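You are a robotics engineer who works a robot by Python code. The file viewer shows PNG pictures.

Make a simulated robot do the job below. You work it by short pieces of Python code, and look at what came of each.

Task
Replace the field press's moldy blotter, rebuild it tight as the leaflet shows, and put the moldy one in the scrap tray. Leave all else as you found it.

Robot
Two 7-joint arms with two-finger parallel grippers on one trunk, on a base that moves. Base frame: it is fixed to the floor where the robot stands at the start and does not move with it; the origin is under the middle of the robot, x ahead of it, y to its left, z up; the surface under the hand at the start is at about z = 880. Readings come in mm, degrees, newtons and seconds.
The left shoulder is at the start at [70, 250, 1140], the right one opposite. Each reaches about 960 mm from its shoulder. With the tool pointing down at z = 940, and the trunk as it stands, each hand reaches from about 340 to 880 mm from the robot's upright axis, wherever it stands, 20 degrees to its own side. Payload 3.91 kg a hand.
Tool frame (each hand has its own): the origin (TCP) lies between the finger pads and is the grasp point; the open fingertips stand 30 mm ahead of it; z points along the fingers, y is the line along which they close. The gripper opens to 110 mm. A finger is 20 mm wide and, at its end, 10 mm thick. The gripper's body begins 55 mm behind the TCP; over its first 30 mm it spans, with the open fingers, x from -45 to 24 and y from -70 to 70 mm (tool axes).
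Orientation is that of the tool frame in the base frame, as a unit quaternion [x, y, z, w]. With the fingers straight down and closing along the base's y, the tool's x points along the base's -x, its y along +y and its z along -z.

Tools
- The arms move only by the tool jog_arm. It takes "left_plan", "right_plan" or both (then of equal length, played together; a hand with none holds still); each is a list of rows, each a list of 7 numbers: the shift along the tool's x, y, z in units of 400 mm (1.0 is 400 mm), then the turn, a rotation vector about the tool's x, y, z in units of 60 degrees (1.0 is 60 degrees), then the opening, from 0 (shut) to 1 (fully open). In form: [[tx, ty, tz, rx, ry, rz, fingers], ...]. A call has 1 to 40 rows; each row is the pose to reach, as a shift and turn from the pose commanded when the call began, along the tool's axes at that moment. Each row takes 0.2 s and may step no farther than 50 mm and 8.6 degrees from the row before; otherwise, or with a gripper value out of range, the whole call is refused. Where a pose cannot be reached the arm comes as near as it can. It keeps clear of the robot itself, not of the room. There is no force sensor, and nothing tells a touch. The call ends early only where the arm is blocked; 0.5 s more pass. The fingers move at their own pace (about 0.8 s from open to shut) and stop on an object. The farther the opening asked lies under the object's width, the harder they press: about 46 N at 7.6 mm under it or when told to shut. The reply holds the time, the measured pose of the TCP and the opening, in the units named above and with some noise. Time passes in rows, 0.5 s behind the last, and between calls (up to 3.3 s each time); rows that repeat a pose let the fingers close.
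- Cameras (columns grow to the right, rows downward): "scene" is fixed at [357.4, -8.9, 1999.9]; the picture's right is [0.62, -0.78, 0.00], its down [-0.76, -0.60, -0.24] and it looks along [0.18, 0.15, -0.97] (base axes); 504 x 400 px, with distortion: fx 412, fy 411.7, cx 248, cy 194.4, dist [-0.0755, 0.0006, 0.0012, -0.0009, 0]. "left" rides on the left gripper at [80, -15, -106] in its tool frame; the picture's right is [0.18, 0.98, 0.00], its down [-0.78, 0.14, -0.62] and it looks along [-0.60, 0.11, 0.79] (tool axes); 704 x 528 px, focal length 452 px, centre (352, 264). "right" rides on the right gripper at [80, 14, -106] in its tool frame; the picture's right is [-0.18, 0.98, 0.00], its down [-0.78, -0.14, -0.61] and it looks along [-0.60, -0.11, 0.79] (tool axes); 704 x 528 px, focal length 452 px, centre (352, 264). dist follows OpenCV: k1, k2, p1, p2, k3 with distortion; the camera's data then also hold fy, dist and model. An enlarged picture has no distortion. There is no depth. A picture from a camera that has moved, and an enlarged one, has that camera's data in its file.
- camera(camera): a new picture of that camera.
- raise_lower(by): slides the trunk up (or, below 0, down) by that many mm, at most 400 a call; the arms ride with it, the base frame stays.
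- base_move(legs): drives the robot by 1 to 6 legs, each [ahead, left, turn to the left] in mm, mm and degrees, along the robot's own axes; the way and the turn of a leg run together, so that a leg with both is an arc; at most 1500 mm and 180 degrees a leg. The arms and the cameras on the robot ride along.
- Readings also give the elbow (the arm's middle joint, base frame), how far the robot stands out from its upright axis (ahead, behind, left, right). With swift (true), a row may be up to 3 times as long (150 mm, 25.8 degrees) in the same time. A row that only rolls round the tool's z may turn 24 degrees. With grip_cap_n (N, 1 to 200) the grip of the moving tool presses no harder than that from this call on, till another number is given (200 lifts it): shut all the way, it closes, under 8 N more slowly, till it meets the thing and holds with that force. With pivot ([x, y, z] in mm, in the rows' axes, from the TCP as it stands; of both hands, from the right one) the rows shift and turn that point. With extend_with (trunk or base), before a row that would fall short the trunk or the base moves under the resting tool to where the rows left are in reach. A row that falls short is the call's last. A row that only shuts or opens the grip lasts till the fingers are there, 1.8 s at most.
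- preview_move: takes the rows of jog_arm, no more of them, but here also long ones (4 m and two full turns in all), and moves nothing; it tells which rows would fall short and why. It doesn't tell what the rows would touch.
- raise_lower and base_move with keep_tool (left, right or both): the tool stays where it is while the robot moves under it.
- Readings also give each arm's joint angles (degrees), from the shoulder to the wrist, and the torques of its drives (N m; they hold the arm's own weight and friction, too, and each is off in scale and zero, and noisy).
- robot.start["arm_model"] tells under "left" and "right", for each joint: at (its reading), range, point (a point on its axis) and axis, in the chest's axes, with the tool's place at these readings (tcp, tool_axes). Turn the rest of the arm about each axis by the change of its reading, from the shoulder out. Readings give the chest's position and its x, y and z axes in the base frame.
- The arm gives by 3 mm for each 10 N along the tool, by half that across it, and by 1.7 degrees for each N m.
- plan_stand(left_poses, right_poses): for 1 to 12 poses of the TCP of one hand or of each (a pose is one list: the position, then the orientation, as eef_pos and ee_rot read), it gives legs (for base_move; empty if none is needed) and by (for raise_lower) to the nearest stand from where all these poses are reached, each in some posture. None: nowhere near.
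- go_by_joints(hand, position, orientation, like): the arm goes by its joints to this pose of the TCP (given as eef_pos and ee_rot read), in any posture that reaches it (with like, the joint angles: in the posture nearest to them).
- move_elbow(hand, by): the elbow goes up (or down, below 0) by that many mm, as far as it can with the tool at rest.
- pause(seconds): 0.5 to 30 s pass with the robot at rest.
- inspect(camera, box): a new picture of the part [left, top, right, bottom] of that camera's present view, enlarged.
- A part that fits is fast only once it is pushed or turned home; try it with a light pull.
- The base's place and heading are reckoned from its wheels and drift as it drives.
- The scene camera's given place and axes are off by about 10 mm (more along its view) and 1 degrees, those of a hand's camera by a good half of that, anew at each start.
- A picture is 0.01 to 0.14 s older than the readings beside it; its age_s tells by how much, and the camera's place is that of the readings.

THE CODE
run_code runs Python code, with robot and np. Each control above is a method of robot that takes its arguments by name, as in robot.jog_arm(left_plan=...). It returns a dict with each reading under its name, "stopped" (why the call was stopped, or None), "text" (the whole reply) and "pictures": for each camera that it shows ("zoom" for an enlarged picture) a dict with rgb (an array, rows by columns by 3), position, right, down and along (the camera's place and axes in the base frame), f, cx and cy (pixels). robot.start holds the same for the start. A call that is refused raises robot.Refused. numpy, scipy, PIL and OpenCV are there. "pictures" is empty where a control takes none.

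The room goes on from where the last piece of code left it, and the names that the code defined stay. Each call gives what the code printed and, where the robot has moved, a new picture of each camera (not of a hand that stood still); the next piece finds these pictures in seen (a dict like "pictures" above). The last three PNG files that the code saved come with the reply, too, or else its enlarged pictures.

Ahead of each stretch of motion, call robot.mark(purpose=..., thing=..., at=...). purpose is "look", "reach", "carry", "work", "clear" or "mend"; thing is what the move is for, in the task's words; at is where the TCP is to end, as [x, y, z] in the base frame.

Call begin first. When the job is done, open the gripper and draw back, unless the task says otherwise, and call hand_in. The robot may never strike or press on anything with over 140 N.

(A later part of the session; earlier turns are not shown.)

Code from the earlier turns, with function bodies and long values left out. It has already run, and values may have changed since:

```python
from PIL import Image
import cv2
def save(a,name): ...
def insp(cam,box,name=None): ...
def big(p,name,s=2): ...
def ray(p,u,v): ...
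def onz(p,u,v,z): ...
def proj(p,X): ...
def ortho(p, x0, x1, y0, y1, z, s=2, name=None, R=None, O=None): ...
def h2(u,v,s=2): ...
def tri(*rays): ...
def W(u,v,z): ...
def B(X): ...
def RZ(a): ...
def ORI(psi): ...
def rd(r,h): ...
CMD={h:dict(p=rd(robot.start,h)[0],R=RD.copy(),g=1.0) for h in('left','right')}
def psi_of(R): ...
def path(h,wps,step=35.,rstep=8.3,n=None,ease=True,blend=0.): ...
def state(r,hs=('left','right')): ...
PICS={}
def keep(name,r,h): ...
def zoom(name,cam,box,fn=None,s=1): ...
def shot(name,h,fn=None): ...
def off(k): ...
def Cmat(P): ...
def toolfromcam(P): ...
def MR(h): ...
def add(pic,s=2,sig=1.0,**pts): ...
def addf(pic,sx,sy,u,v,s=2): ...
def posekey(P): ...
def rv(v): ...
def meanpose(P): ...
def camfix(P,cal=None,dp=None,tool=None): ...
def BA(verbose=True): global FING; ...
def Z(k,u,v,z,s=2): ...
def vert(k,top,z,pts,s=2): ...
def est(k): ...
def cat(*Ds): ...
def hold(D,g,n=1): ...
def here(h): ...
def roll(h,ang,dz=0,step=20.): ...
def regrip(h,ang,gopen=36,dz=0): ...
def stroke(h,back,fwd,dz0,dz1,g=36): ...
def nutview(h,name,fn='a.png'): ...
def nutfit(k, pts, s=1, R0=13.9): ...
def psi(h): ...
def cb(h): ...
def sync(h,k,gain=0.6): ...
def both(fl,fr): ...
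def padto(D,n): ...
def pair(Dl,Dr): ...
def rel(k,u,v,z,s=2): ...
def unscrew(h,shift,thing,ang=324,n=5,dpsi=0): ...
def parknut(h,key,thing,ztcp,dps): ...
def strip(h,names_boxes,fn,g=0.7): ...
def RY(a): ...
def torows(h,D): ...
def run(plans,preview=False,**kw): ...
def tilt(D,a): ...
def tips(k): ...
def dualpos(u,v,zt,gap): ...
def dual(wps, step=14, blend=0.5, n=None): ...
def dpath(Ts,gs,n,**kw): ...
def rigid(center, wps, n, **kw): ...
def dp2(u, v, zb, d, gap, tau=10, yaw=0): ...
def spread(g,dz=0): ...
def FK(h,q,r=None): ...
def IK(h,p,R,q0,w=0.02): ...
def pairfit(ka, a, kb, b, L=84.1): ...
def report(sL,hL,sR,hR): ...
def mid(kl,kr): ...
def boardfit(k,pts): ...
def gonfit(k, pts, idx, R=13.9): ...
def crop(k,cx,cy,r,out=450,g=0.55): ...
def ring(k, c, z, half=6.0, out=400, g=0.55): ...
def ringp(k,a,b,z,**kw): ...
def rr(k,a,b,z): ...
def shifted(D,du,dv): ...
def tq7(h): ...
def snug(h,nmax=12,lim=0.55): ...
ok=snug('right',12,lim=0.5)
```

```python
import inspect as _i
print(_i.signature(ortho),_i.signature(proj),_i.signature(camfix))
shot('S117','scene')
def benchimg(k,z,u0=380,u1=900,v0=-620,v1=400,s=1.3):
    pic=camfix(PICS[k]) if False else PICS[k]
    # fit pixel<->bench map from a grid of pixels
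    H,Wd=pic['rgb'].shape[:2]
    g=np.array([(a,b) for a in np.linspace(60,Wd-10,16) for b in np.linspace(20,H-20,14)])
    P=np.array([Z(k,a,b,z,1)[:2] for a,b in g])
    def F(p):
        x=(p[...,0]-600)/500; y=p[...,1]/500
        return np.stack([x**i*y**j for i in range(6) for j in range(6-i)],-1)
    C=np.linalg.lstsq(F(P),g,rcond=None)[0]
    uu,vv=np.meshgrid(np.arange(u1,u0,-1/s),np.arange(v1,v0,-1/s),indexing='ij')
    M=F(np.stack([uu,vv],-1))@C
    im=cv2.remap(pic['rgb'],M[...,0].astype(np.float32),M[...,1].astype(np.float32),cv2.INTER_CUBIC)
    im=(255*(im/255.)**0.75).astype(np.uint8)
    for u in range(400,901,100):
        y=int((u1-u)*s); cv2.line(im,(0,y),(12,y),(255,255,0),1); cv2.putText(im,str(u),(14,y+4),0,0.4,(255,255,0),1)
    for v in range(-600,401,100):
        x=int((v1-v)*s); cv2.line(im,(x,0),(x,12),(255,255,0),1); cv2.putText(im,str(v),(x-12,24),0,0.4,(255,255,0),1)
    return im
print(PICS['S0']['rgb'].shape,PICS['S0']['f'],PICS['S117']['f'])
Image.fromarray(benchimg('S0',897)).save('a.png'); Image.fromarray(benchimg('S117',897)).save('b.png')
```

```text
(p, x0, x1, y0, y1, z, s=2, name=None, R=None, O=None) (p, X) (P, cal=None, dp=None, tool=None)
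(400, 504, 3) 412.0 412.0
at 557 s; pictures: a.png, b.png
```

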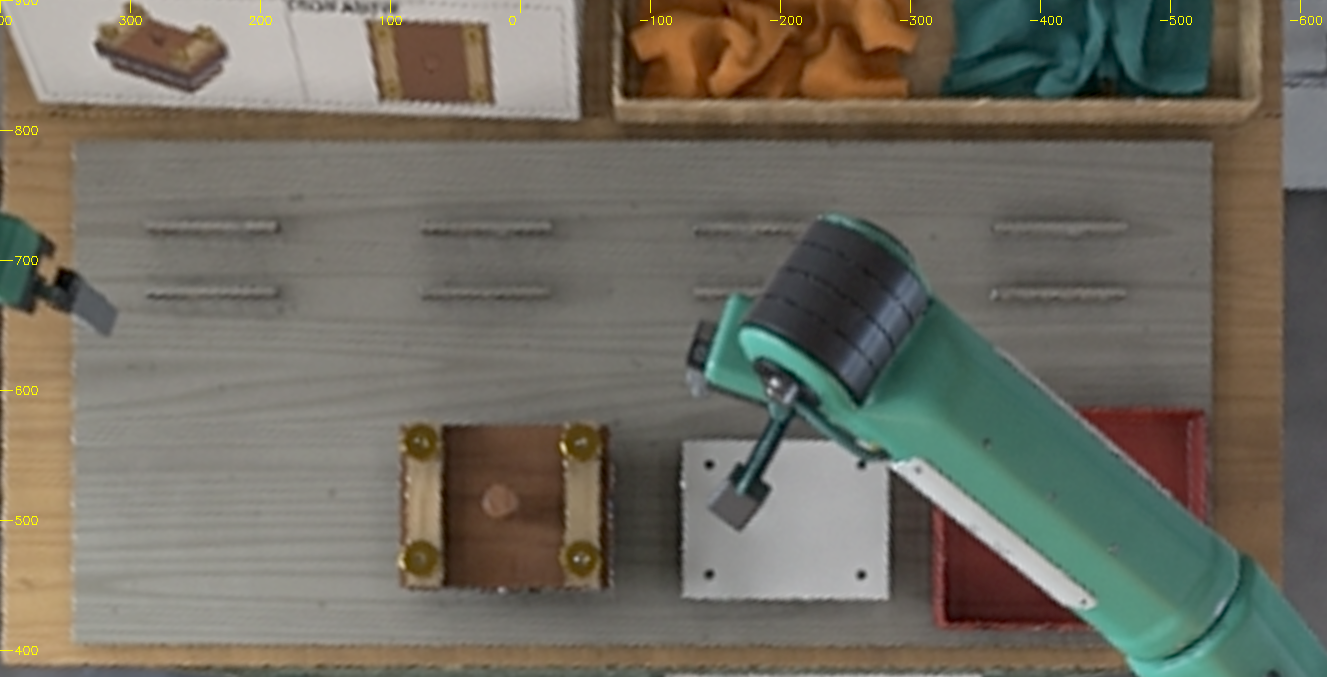

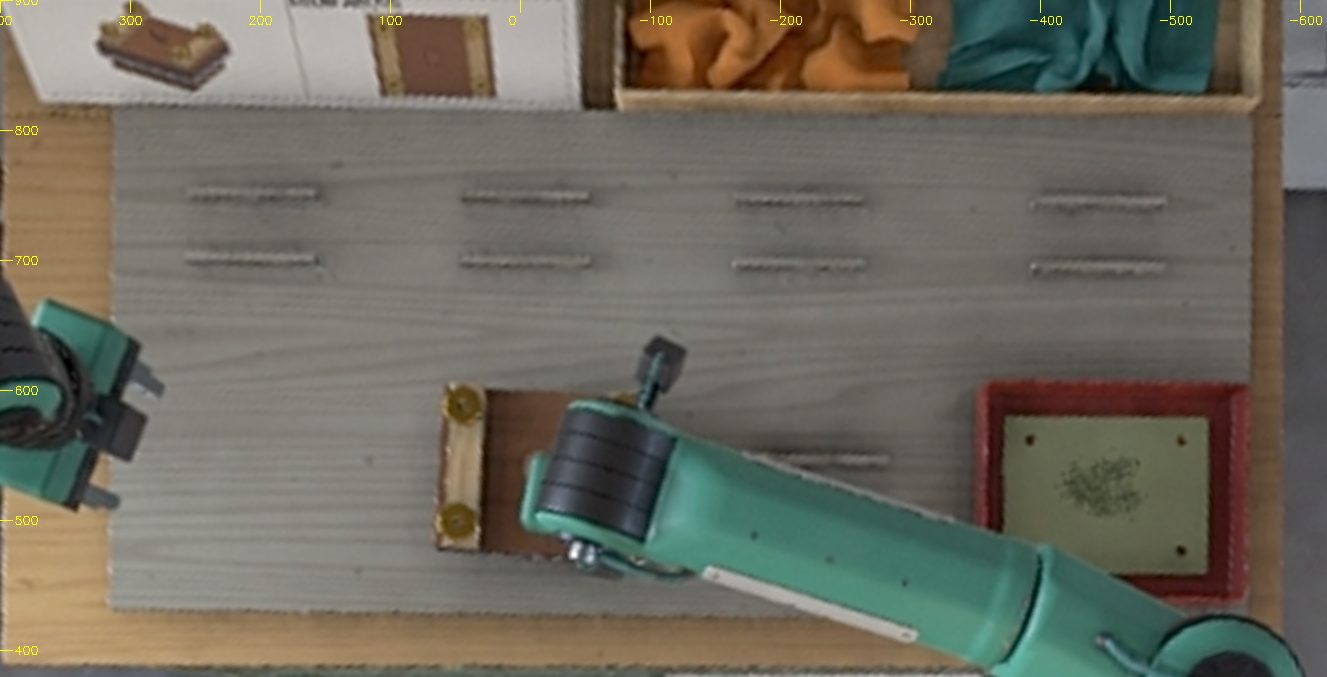

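```python
robot.mark(purpose='clear',thing='nut',at=[float(x) for x in W(484,-78,1010)])
run({'right':path('right',[(None,0,42)],n=1)})
robot.mark(purpose='mend',thing='work board under the press',at=[float(x) for x in W(696,-226,952)])
dp=90-(psi('right')%360); print(dp)
Dr=path('right',[(W(483.8,-78.7,1016),0,None),(W(670,-208,1012),dp*0.85,30),(W(696,-226,952),dp*0.15,None)],step=32,blend=1.2)
print(np.array([np.r_[B(r[:3]),r[3:]] for r in Dr]).round(0))
run({'right':Dr})
shot('R118','right'); print(est('R118'))
```

```text
right B [483.5 -77.2 984.1] err [-0.3  1.5 -0.6] rot [0.2 0.3 0.5] psi -190.7 w 42.0 j [91.2, 8.9, -87.2, 100.2, -88.2, 92.6, 83.6] tq [25.45, 1.49, 11.07, 0.07, -0.25, 0.34, 0.6]
-78.75000000000006
[[ 486.  -81.  997.   -1.    0.]
 [ 497.  -88. 1012.   -5.    0.]
 [ 516. -101. 1015.  -12.    0.]
 [ 538. -116. 1015.  -20.    0.]
 [ 560. -131. 1014.  -27.    0.]
 [ 581. -146. 1014.  -35.    0.]
 [ 603. -162. 1013.  -43.    0.]
 [ 625. -177. 1013.  -51.    0.]
 [ 646. -192. 1012.  -58.    0.]
 [ 665. -205. 1005.  -66.    0.]
 [ 680. -215.  987.  -72.    0.]
 [ 692. -223.  961.  -77.    0.]
 [ 696. -226.  952.  -79.    0.]]
right B [ 696.9 -222.8  950. ] err [ 0.9  3.2 -2. ] rot [0.  0.2 0.1] psi 90.1 w 30.9 j [89.4, 4.1, -89.8, 53.1, -90.5, 89.7, 120.3] tq [31.42, 1.8, 9.36, 0.85, -0.26, 0.26, 0.52]
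(array([ 696.3 , -223.35,  949.76]), np.float64(90.27486407941183), array([-0.19,  0.04]))
at 560 s; pictures: scene, right
```

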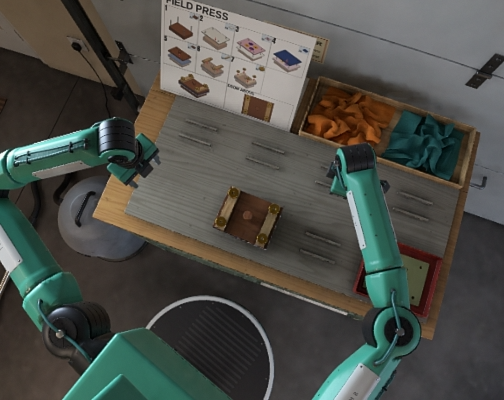

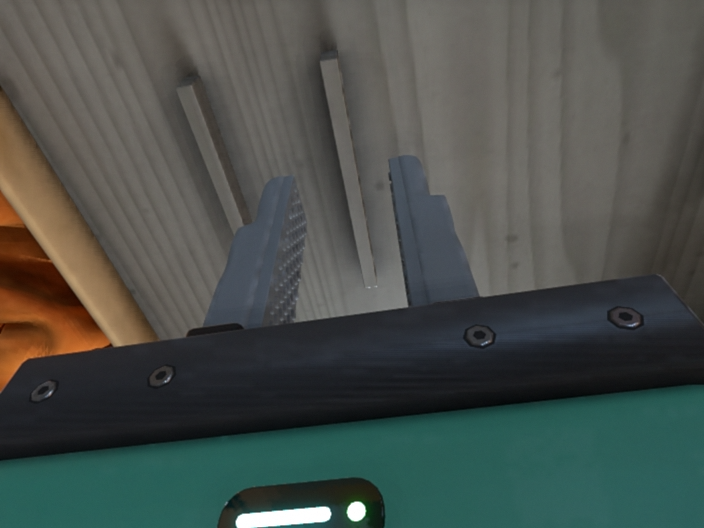

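```python
print(Z('R118',328,60,902.5,1),Z('R118',371,288,902.5,1),Z('R118',184,87,902.5,1), cb('right'))
```

```text
[ 694.7  -262.91  902.5 ] [ 695.54 -162.96  902.5 ] [ 744.36 -263.14  902.5 ] [ 696. -226.  952.]
at 560 s; pictures: none, as the robot has not moved
```

```python
robot.mark(purpose='mend',thing='work board under the press',at=[float(x) for x in W(672.5,-193.5,924)])
D=path('right',[(W(694.7,-226,925.8),-0.5,None)],step=10)
D=hold(D,0,1)
run({'right':D})
shot('R119','right'); print(est('R119'))
run({'right':path('right',[(W(685,-213,925.6),0,None)],n=4)})
shot('R120','right'); print(est('R120'))
shot('S120','scene'); Image.fromarray(benchimg('S120',897)).save('b.png')
```

```text
right B [ 695.4 -221.8  925.1] err [ 0.7  4.2 -0.7] rot [ 0.   0.2 -0. ] psi 89.5 w 5.6 j [87.6, 4.2, -90.6, 53.4, -91.5, 87.8, 121.2] tq [30.73, 1.09, 8.64, 1.49, -0.05, 0.72, 0.51]
(array([ 695.09, -222.34,  924.62]), np.float64(89.6030652291529), array([-0.15,  0.  ]))
right B [ 689.1 -216.9  925.5] err [ 4.1 -3.9 -0.1] rot [-0.4 -0.3 -0.2] psi 89.3 w 5.7 j [87.7, 4.9, -90.8, 56.6, -92.0, 87.7, 124.0] tq [26.95, -6.65, 9.95, 6.82, 2.69, 0.84, 0.53]
(array([ 689.09, -217.87,  924.73]), np.float64(89.32109158819353), array([ 0.24, -0.4 ]))
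at 563 s; pictures: scene, right, b.png
```

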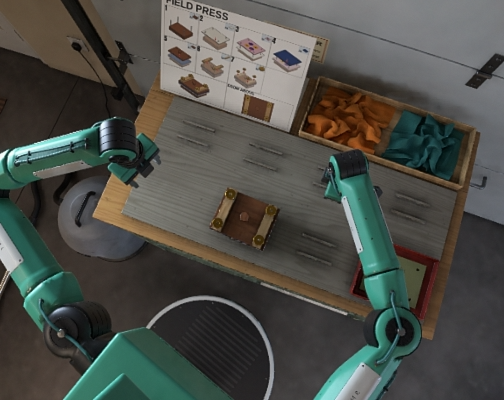

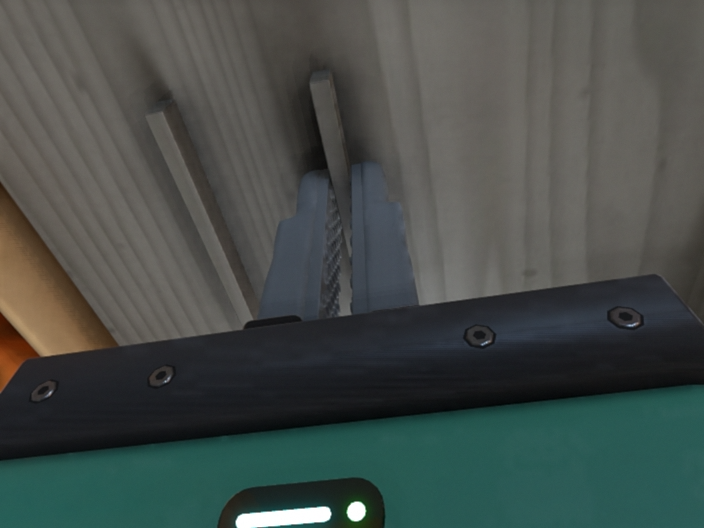

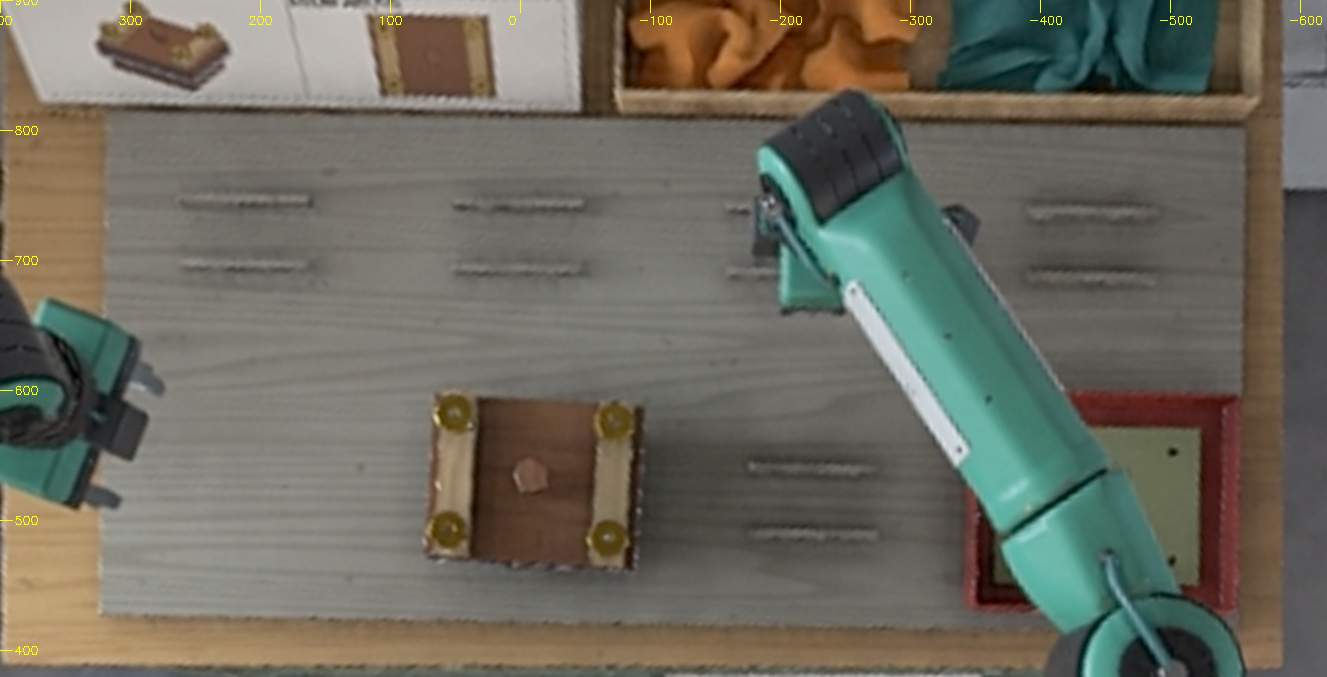

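```python
run({'right':path('right',[(W(668.8,-188.8,925.6),0.5,None)],n=6)})
shot('R121','right'); print(est('R121'))
shot('S121','scene'); Image.fromarray(benchimg('S121',897)).save('b.png')
```

```text
right B [ 671.5 -191.4  924.1] err [ 2.7 -2.6 -1.5] rot [-0.4 -0.2 -0.4] psi 89.6 w 5.7 j [87.7, 5.2, -91.0, 61.4, -92.2, 87.8, 128.2] tq [27.69, -6.85, 10.58, 5.8, 2.12, 0.27, 0.41]
(array([ 670.99, -192.61,  924.04]), np.float64(89.70187562407783), array([ 0.22, -0.47]))
at 564 s; pictures: scene, right, b.png
```

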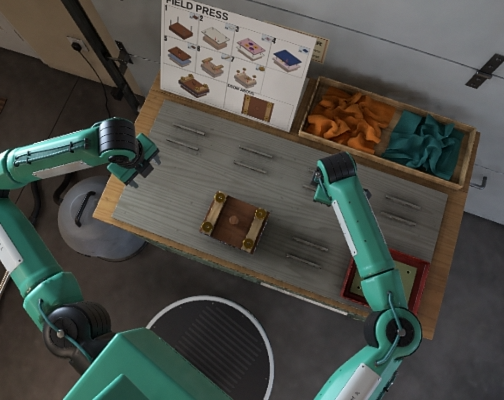

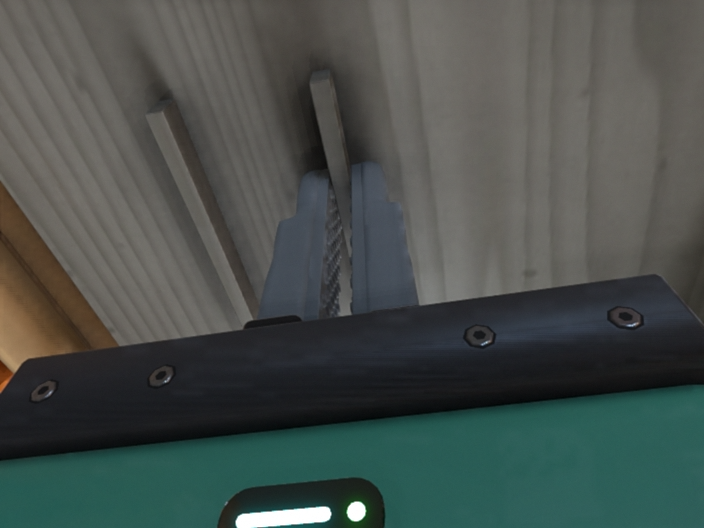

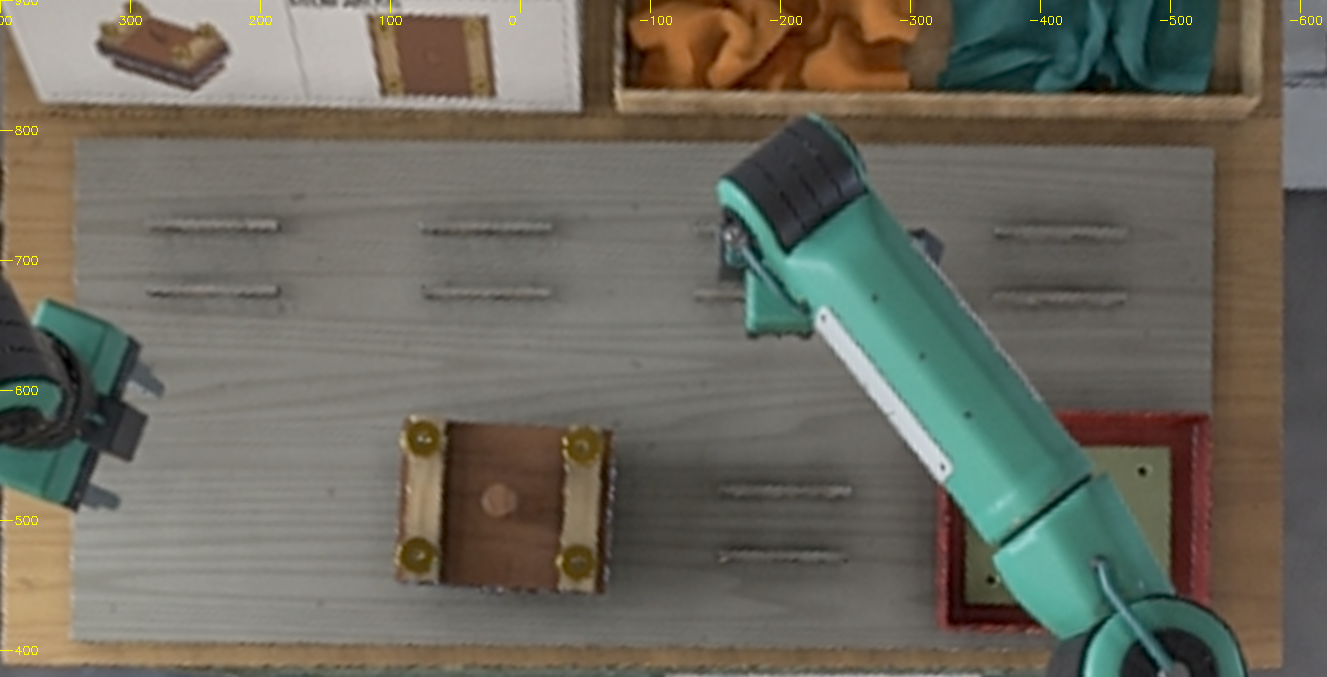

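```python
robot.mark(purpose='clear',thing='work board under the press',at=[float(x) for x in W(530,-200,1060)])
run({'right':path('right',[(None,0,34)],n=1)})
Dr=path('right',[(W(669,-190,985),0,None),(W(520,-165,1060),0,90)],step=32,blend=1.5)
run({'right':Dr})
shot('R122','right'); print(est('R122'))
shot('S122','scene'); Image.fromarray(benchimg('S122',897)).save('b.png')
shot('L122','left','c.png')
```

```text
right B [ 669.2 -187.2  924.8] err [ 0.4  1.6 -0.8] rot [-0.   0.   0.2] psi 90.2 w 33.8 j [87.5, 4.9, -90.8, 61.6, -91.8, 87.7, 128.1] tq [30.56, 1.47, 10.24, 1.14, -0.2, 0.38, 0.59]
right B [ 520.3 -164.6 1059.3] err [ 0.3  0.4 -0.7] rot [-0.1  0.1  0.1] psi 90.1 w 89.8 j [98.9, 17.1, -85.1, 95.5, -80.9, 96.6, 150.7] tq [25.66, 1.51, 10.83, -1.01, -0.19, 0.44, 0.58]
(array([ 520.08, -164.78, 1058.83]), np.float64(90.10246198516954), array([-0.12, -0.11]))
at 568 s; pictures: scene, right, b.png, c.png
```

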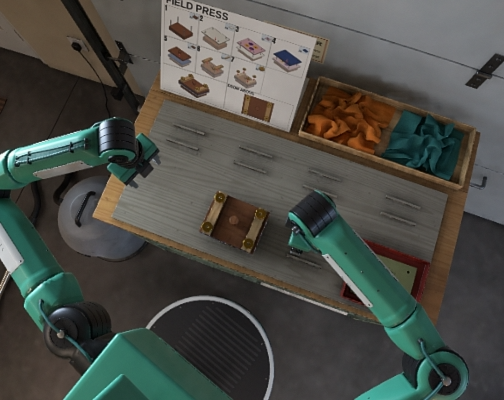

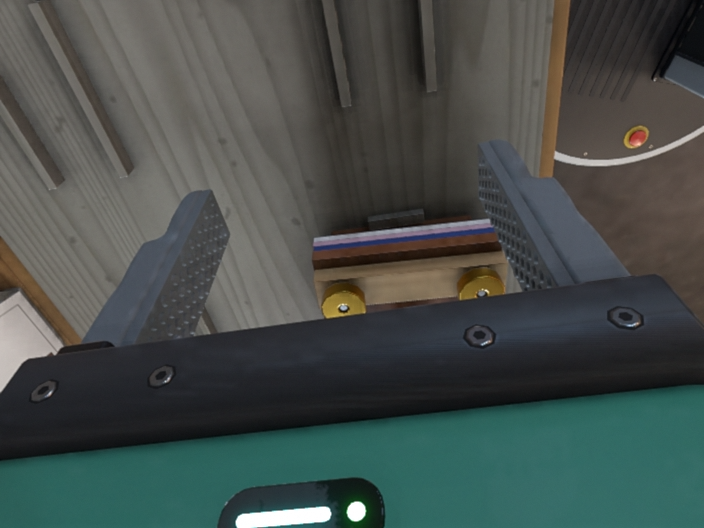

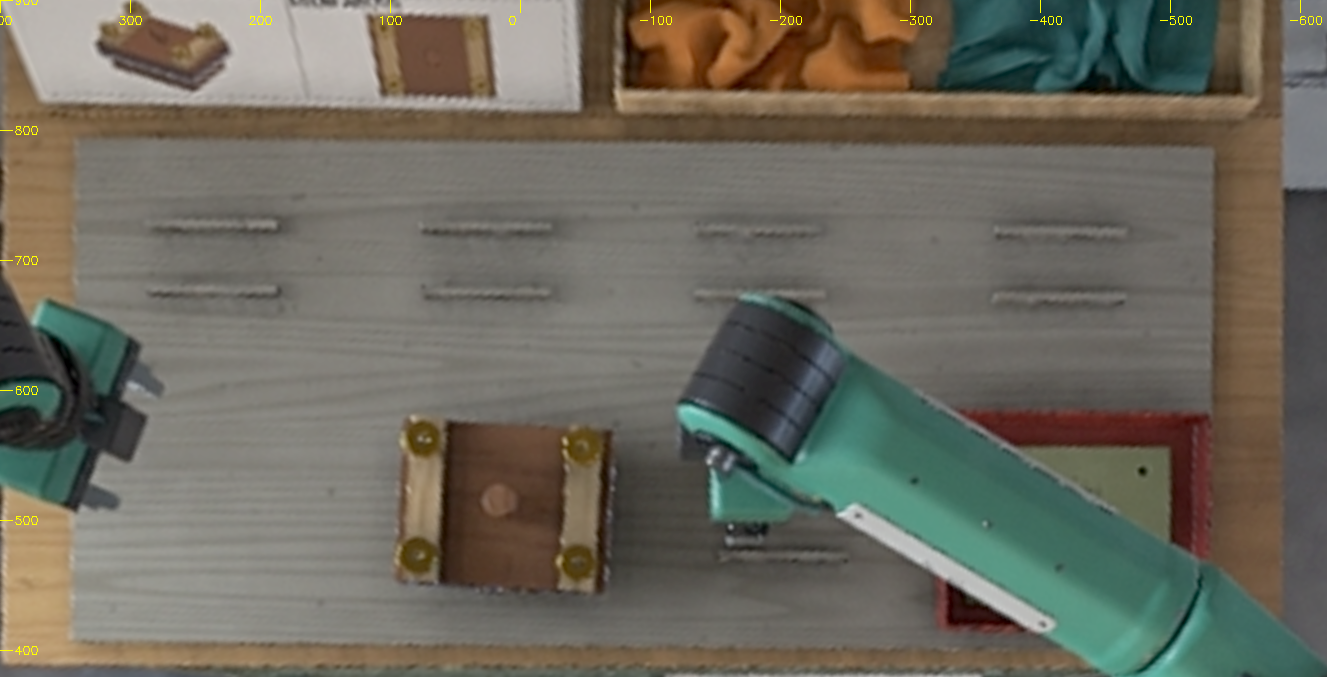

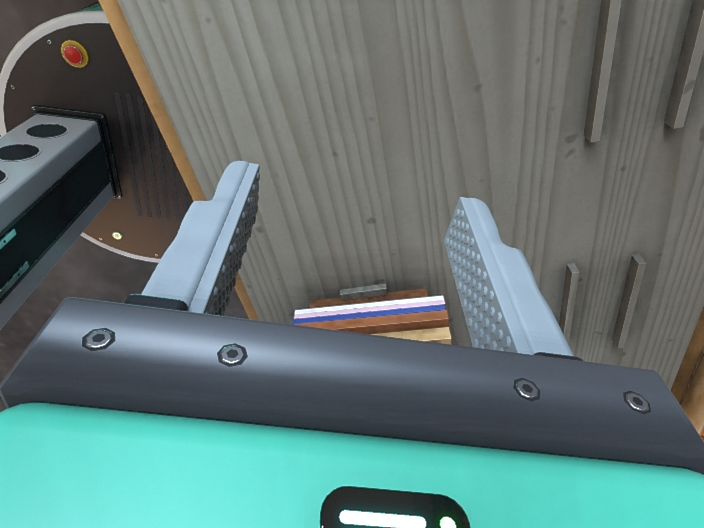

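```python
zoom('R122z','right',[300,180,520,335],'a.png')
zoom('L122z','left',[280,245,470,365],'b.png')
zoom('S122z','scene',[185,175,295,262]); zoom('S122t','scene',[330,225,450,320]); zoom('S122l','scene',[155,0,335,143])
Image.fromarray(np.hstack([PICS[k]['rgb'] for k in ['S122z','S122t','S122l']])).save('c.png')
print(Z('R122',343.5,308,965.5,1),Z('R122',482.5,292.5,965.5,1))
```

```text
[542.87 -52.22 965.5 ] [458.44 -49.35 965.5 ]
at 568 s; pictures: a.png, b.png, c.png
```

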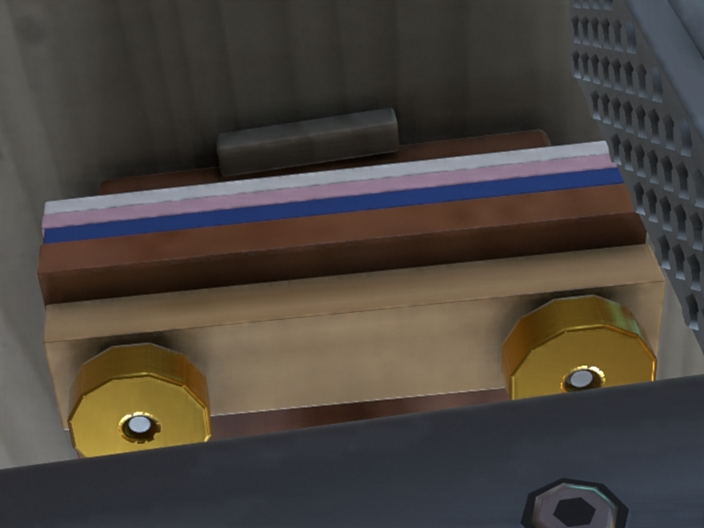

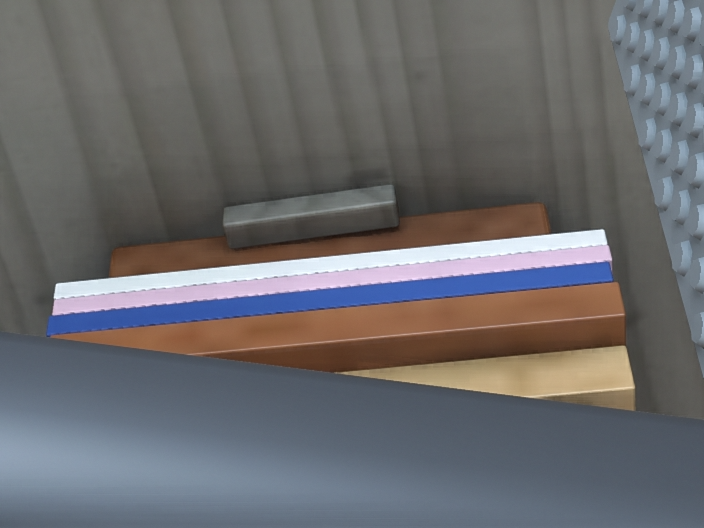

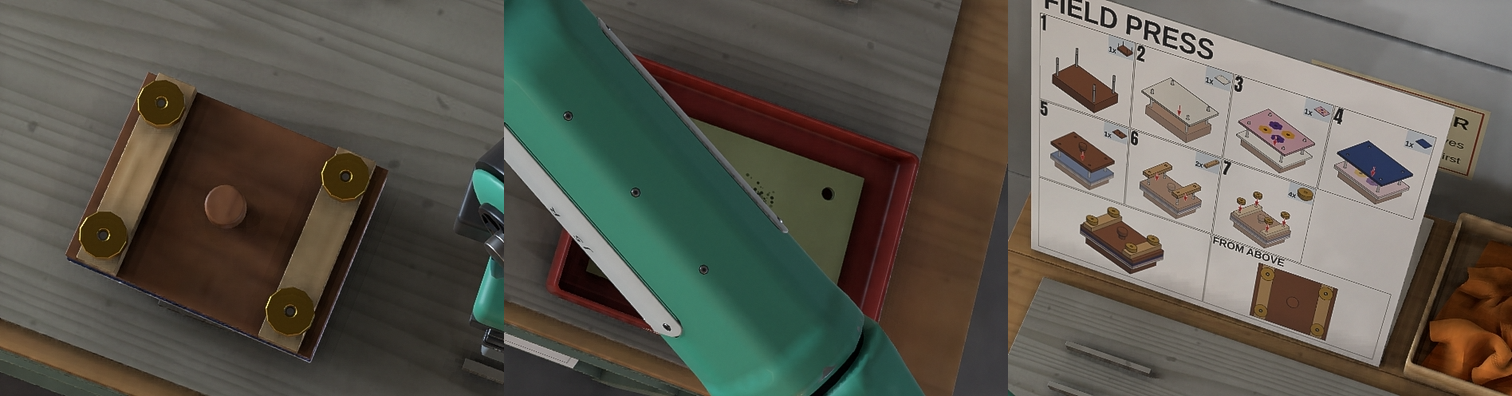

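Request:
hand_in()

```text
Handed in.
```

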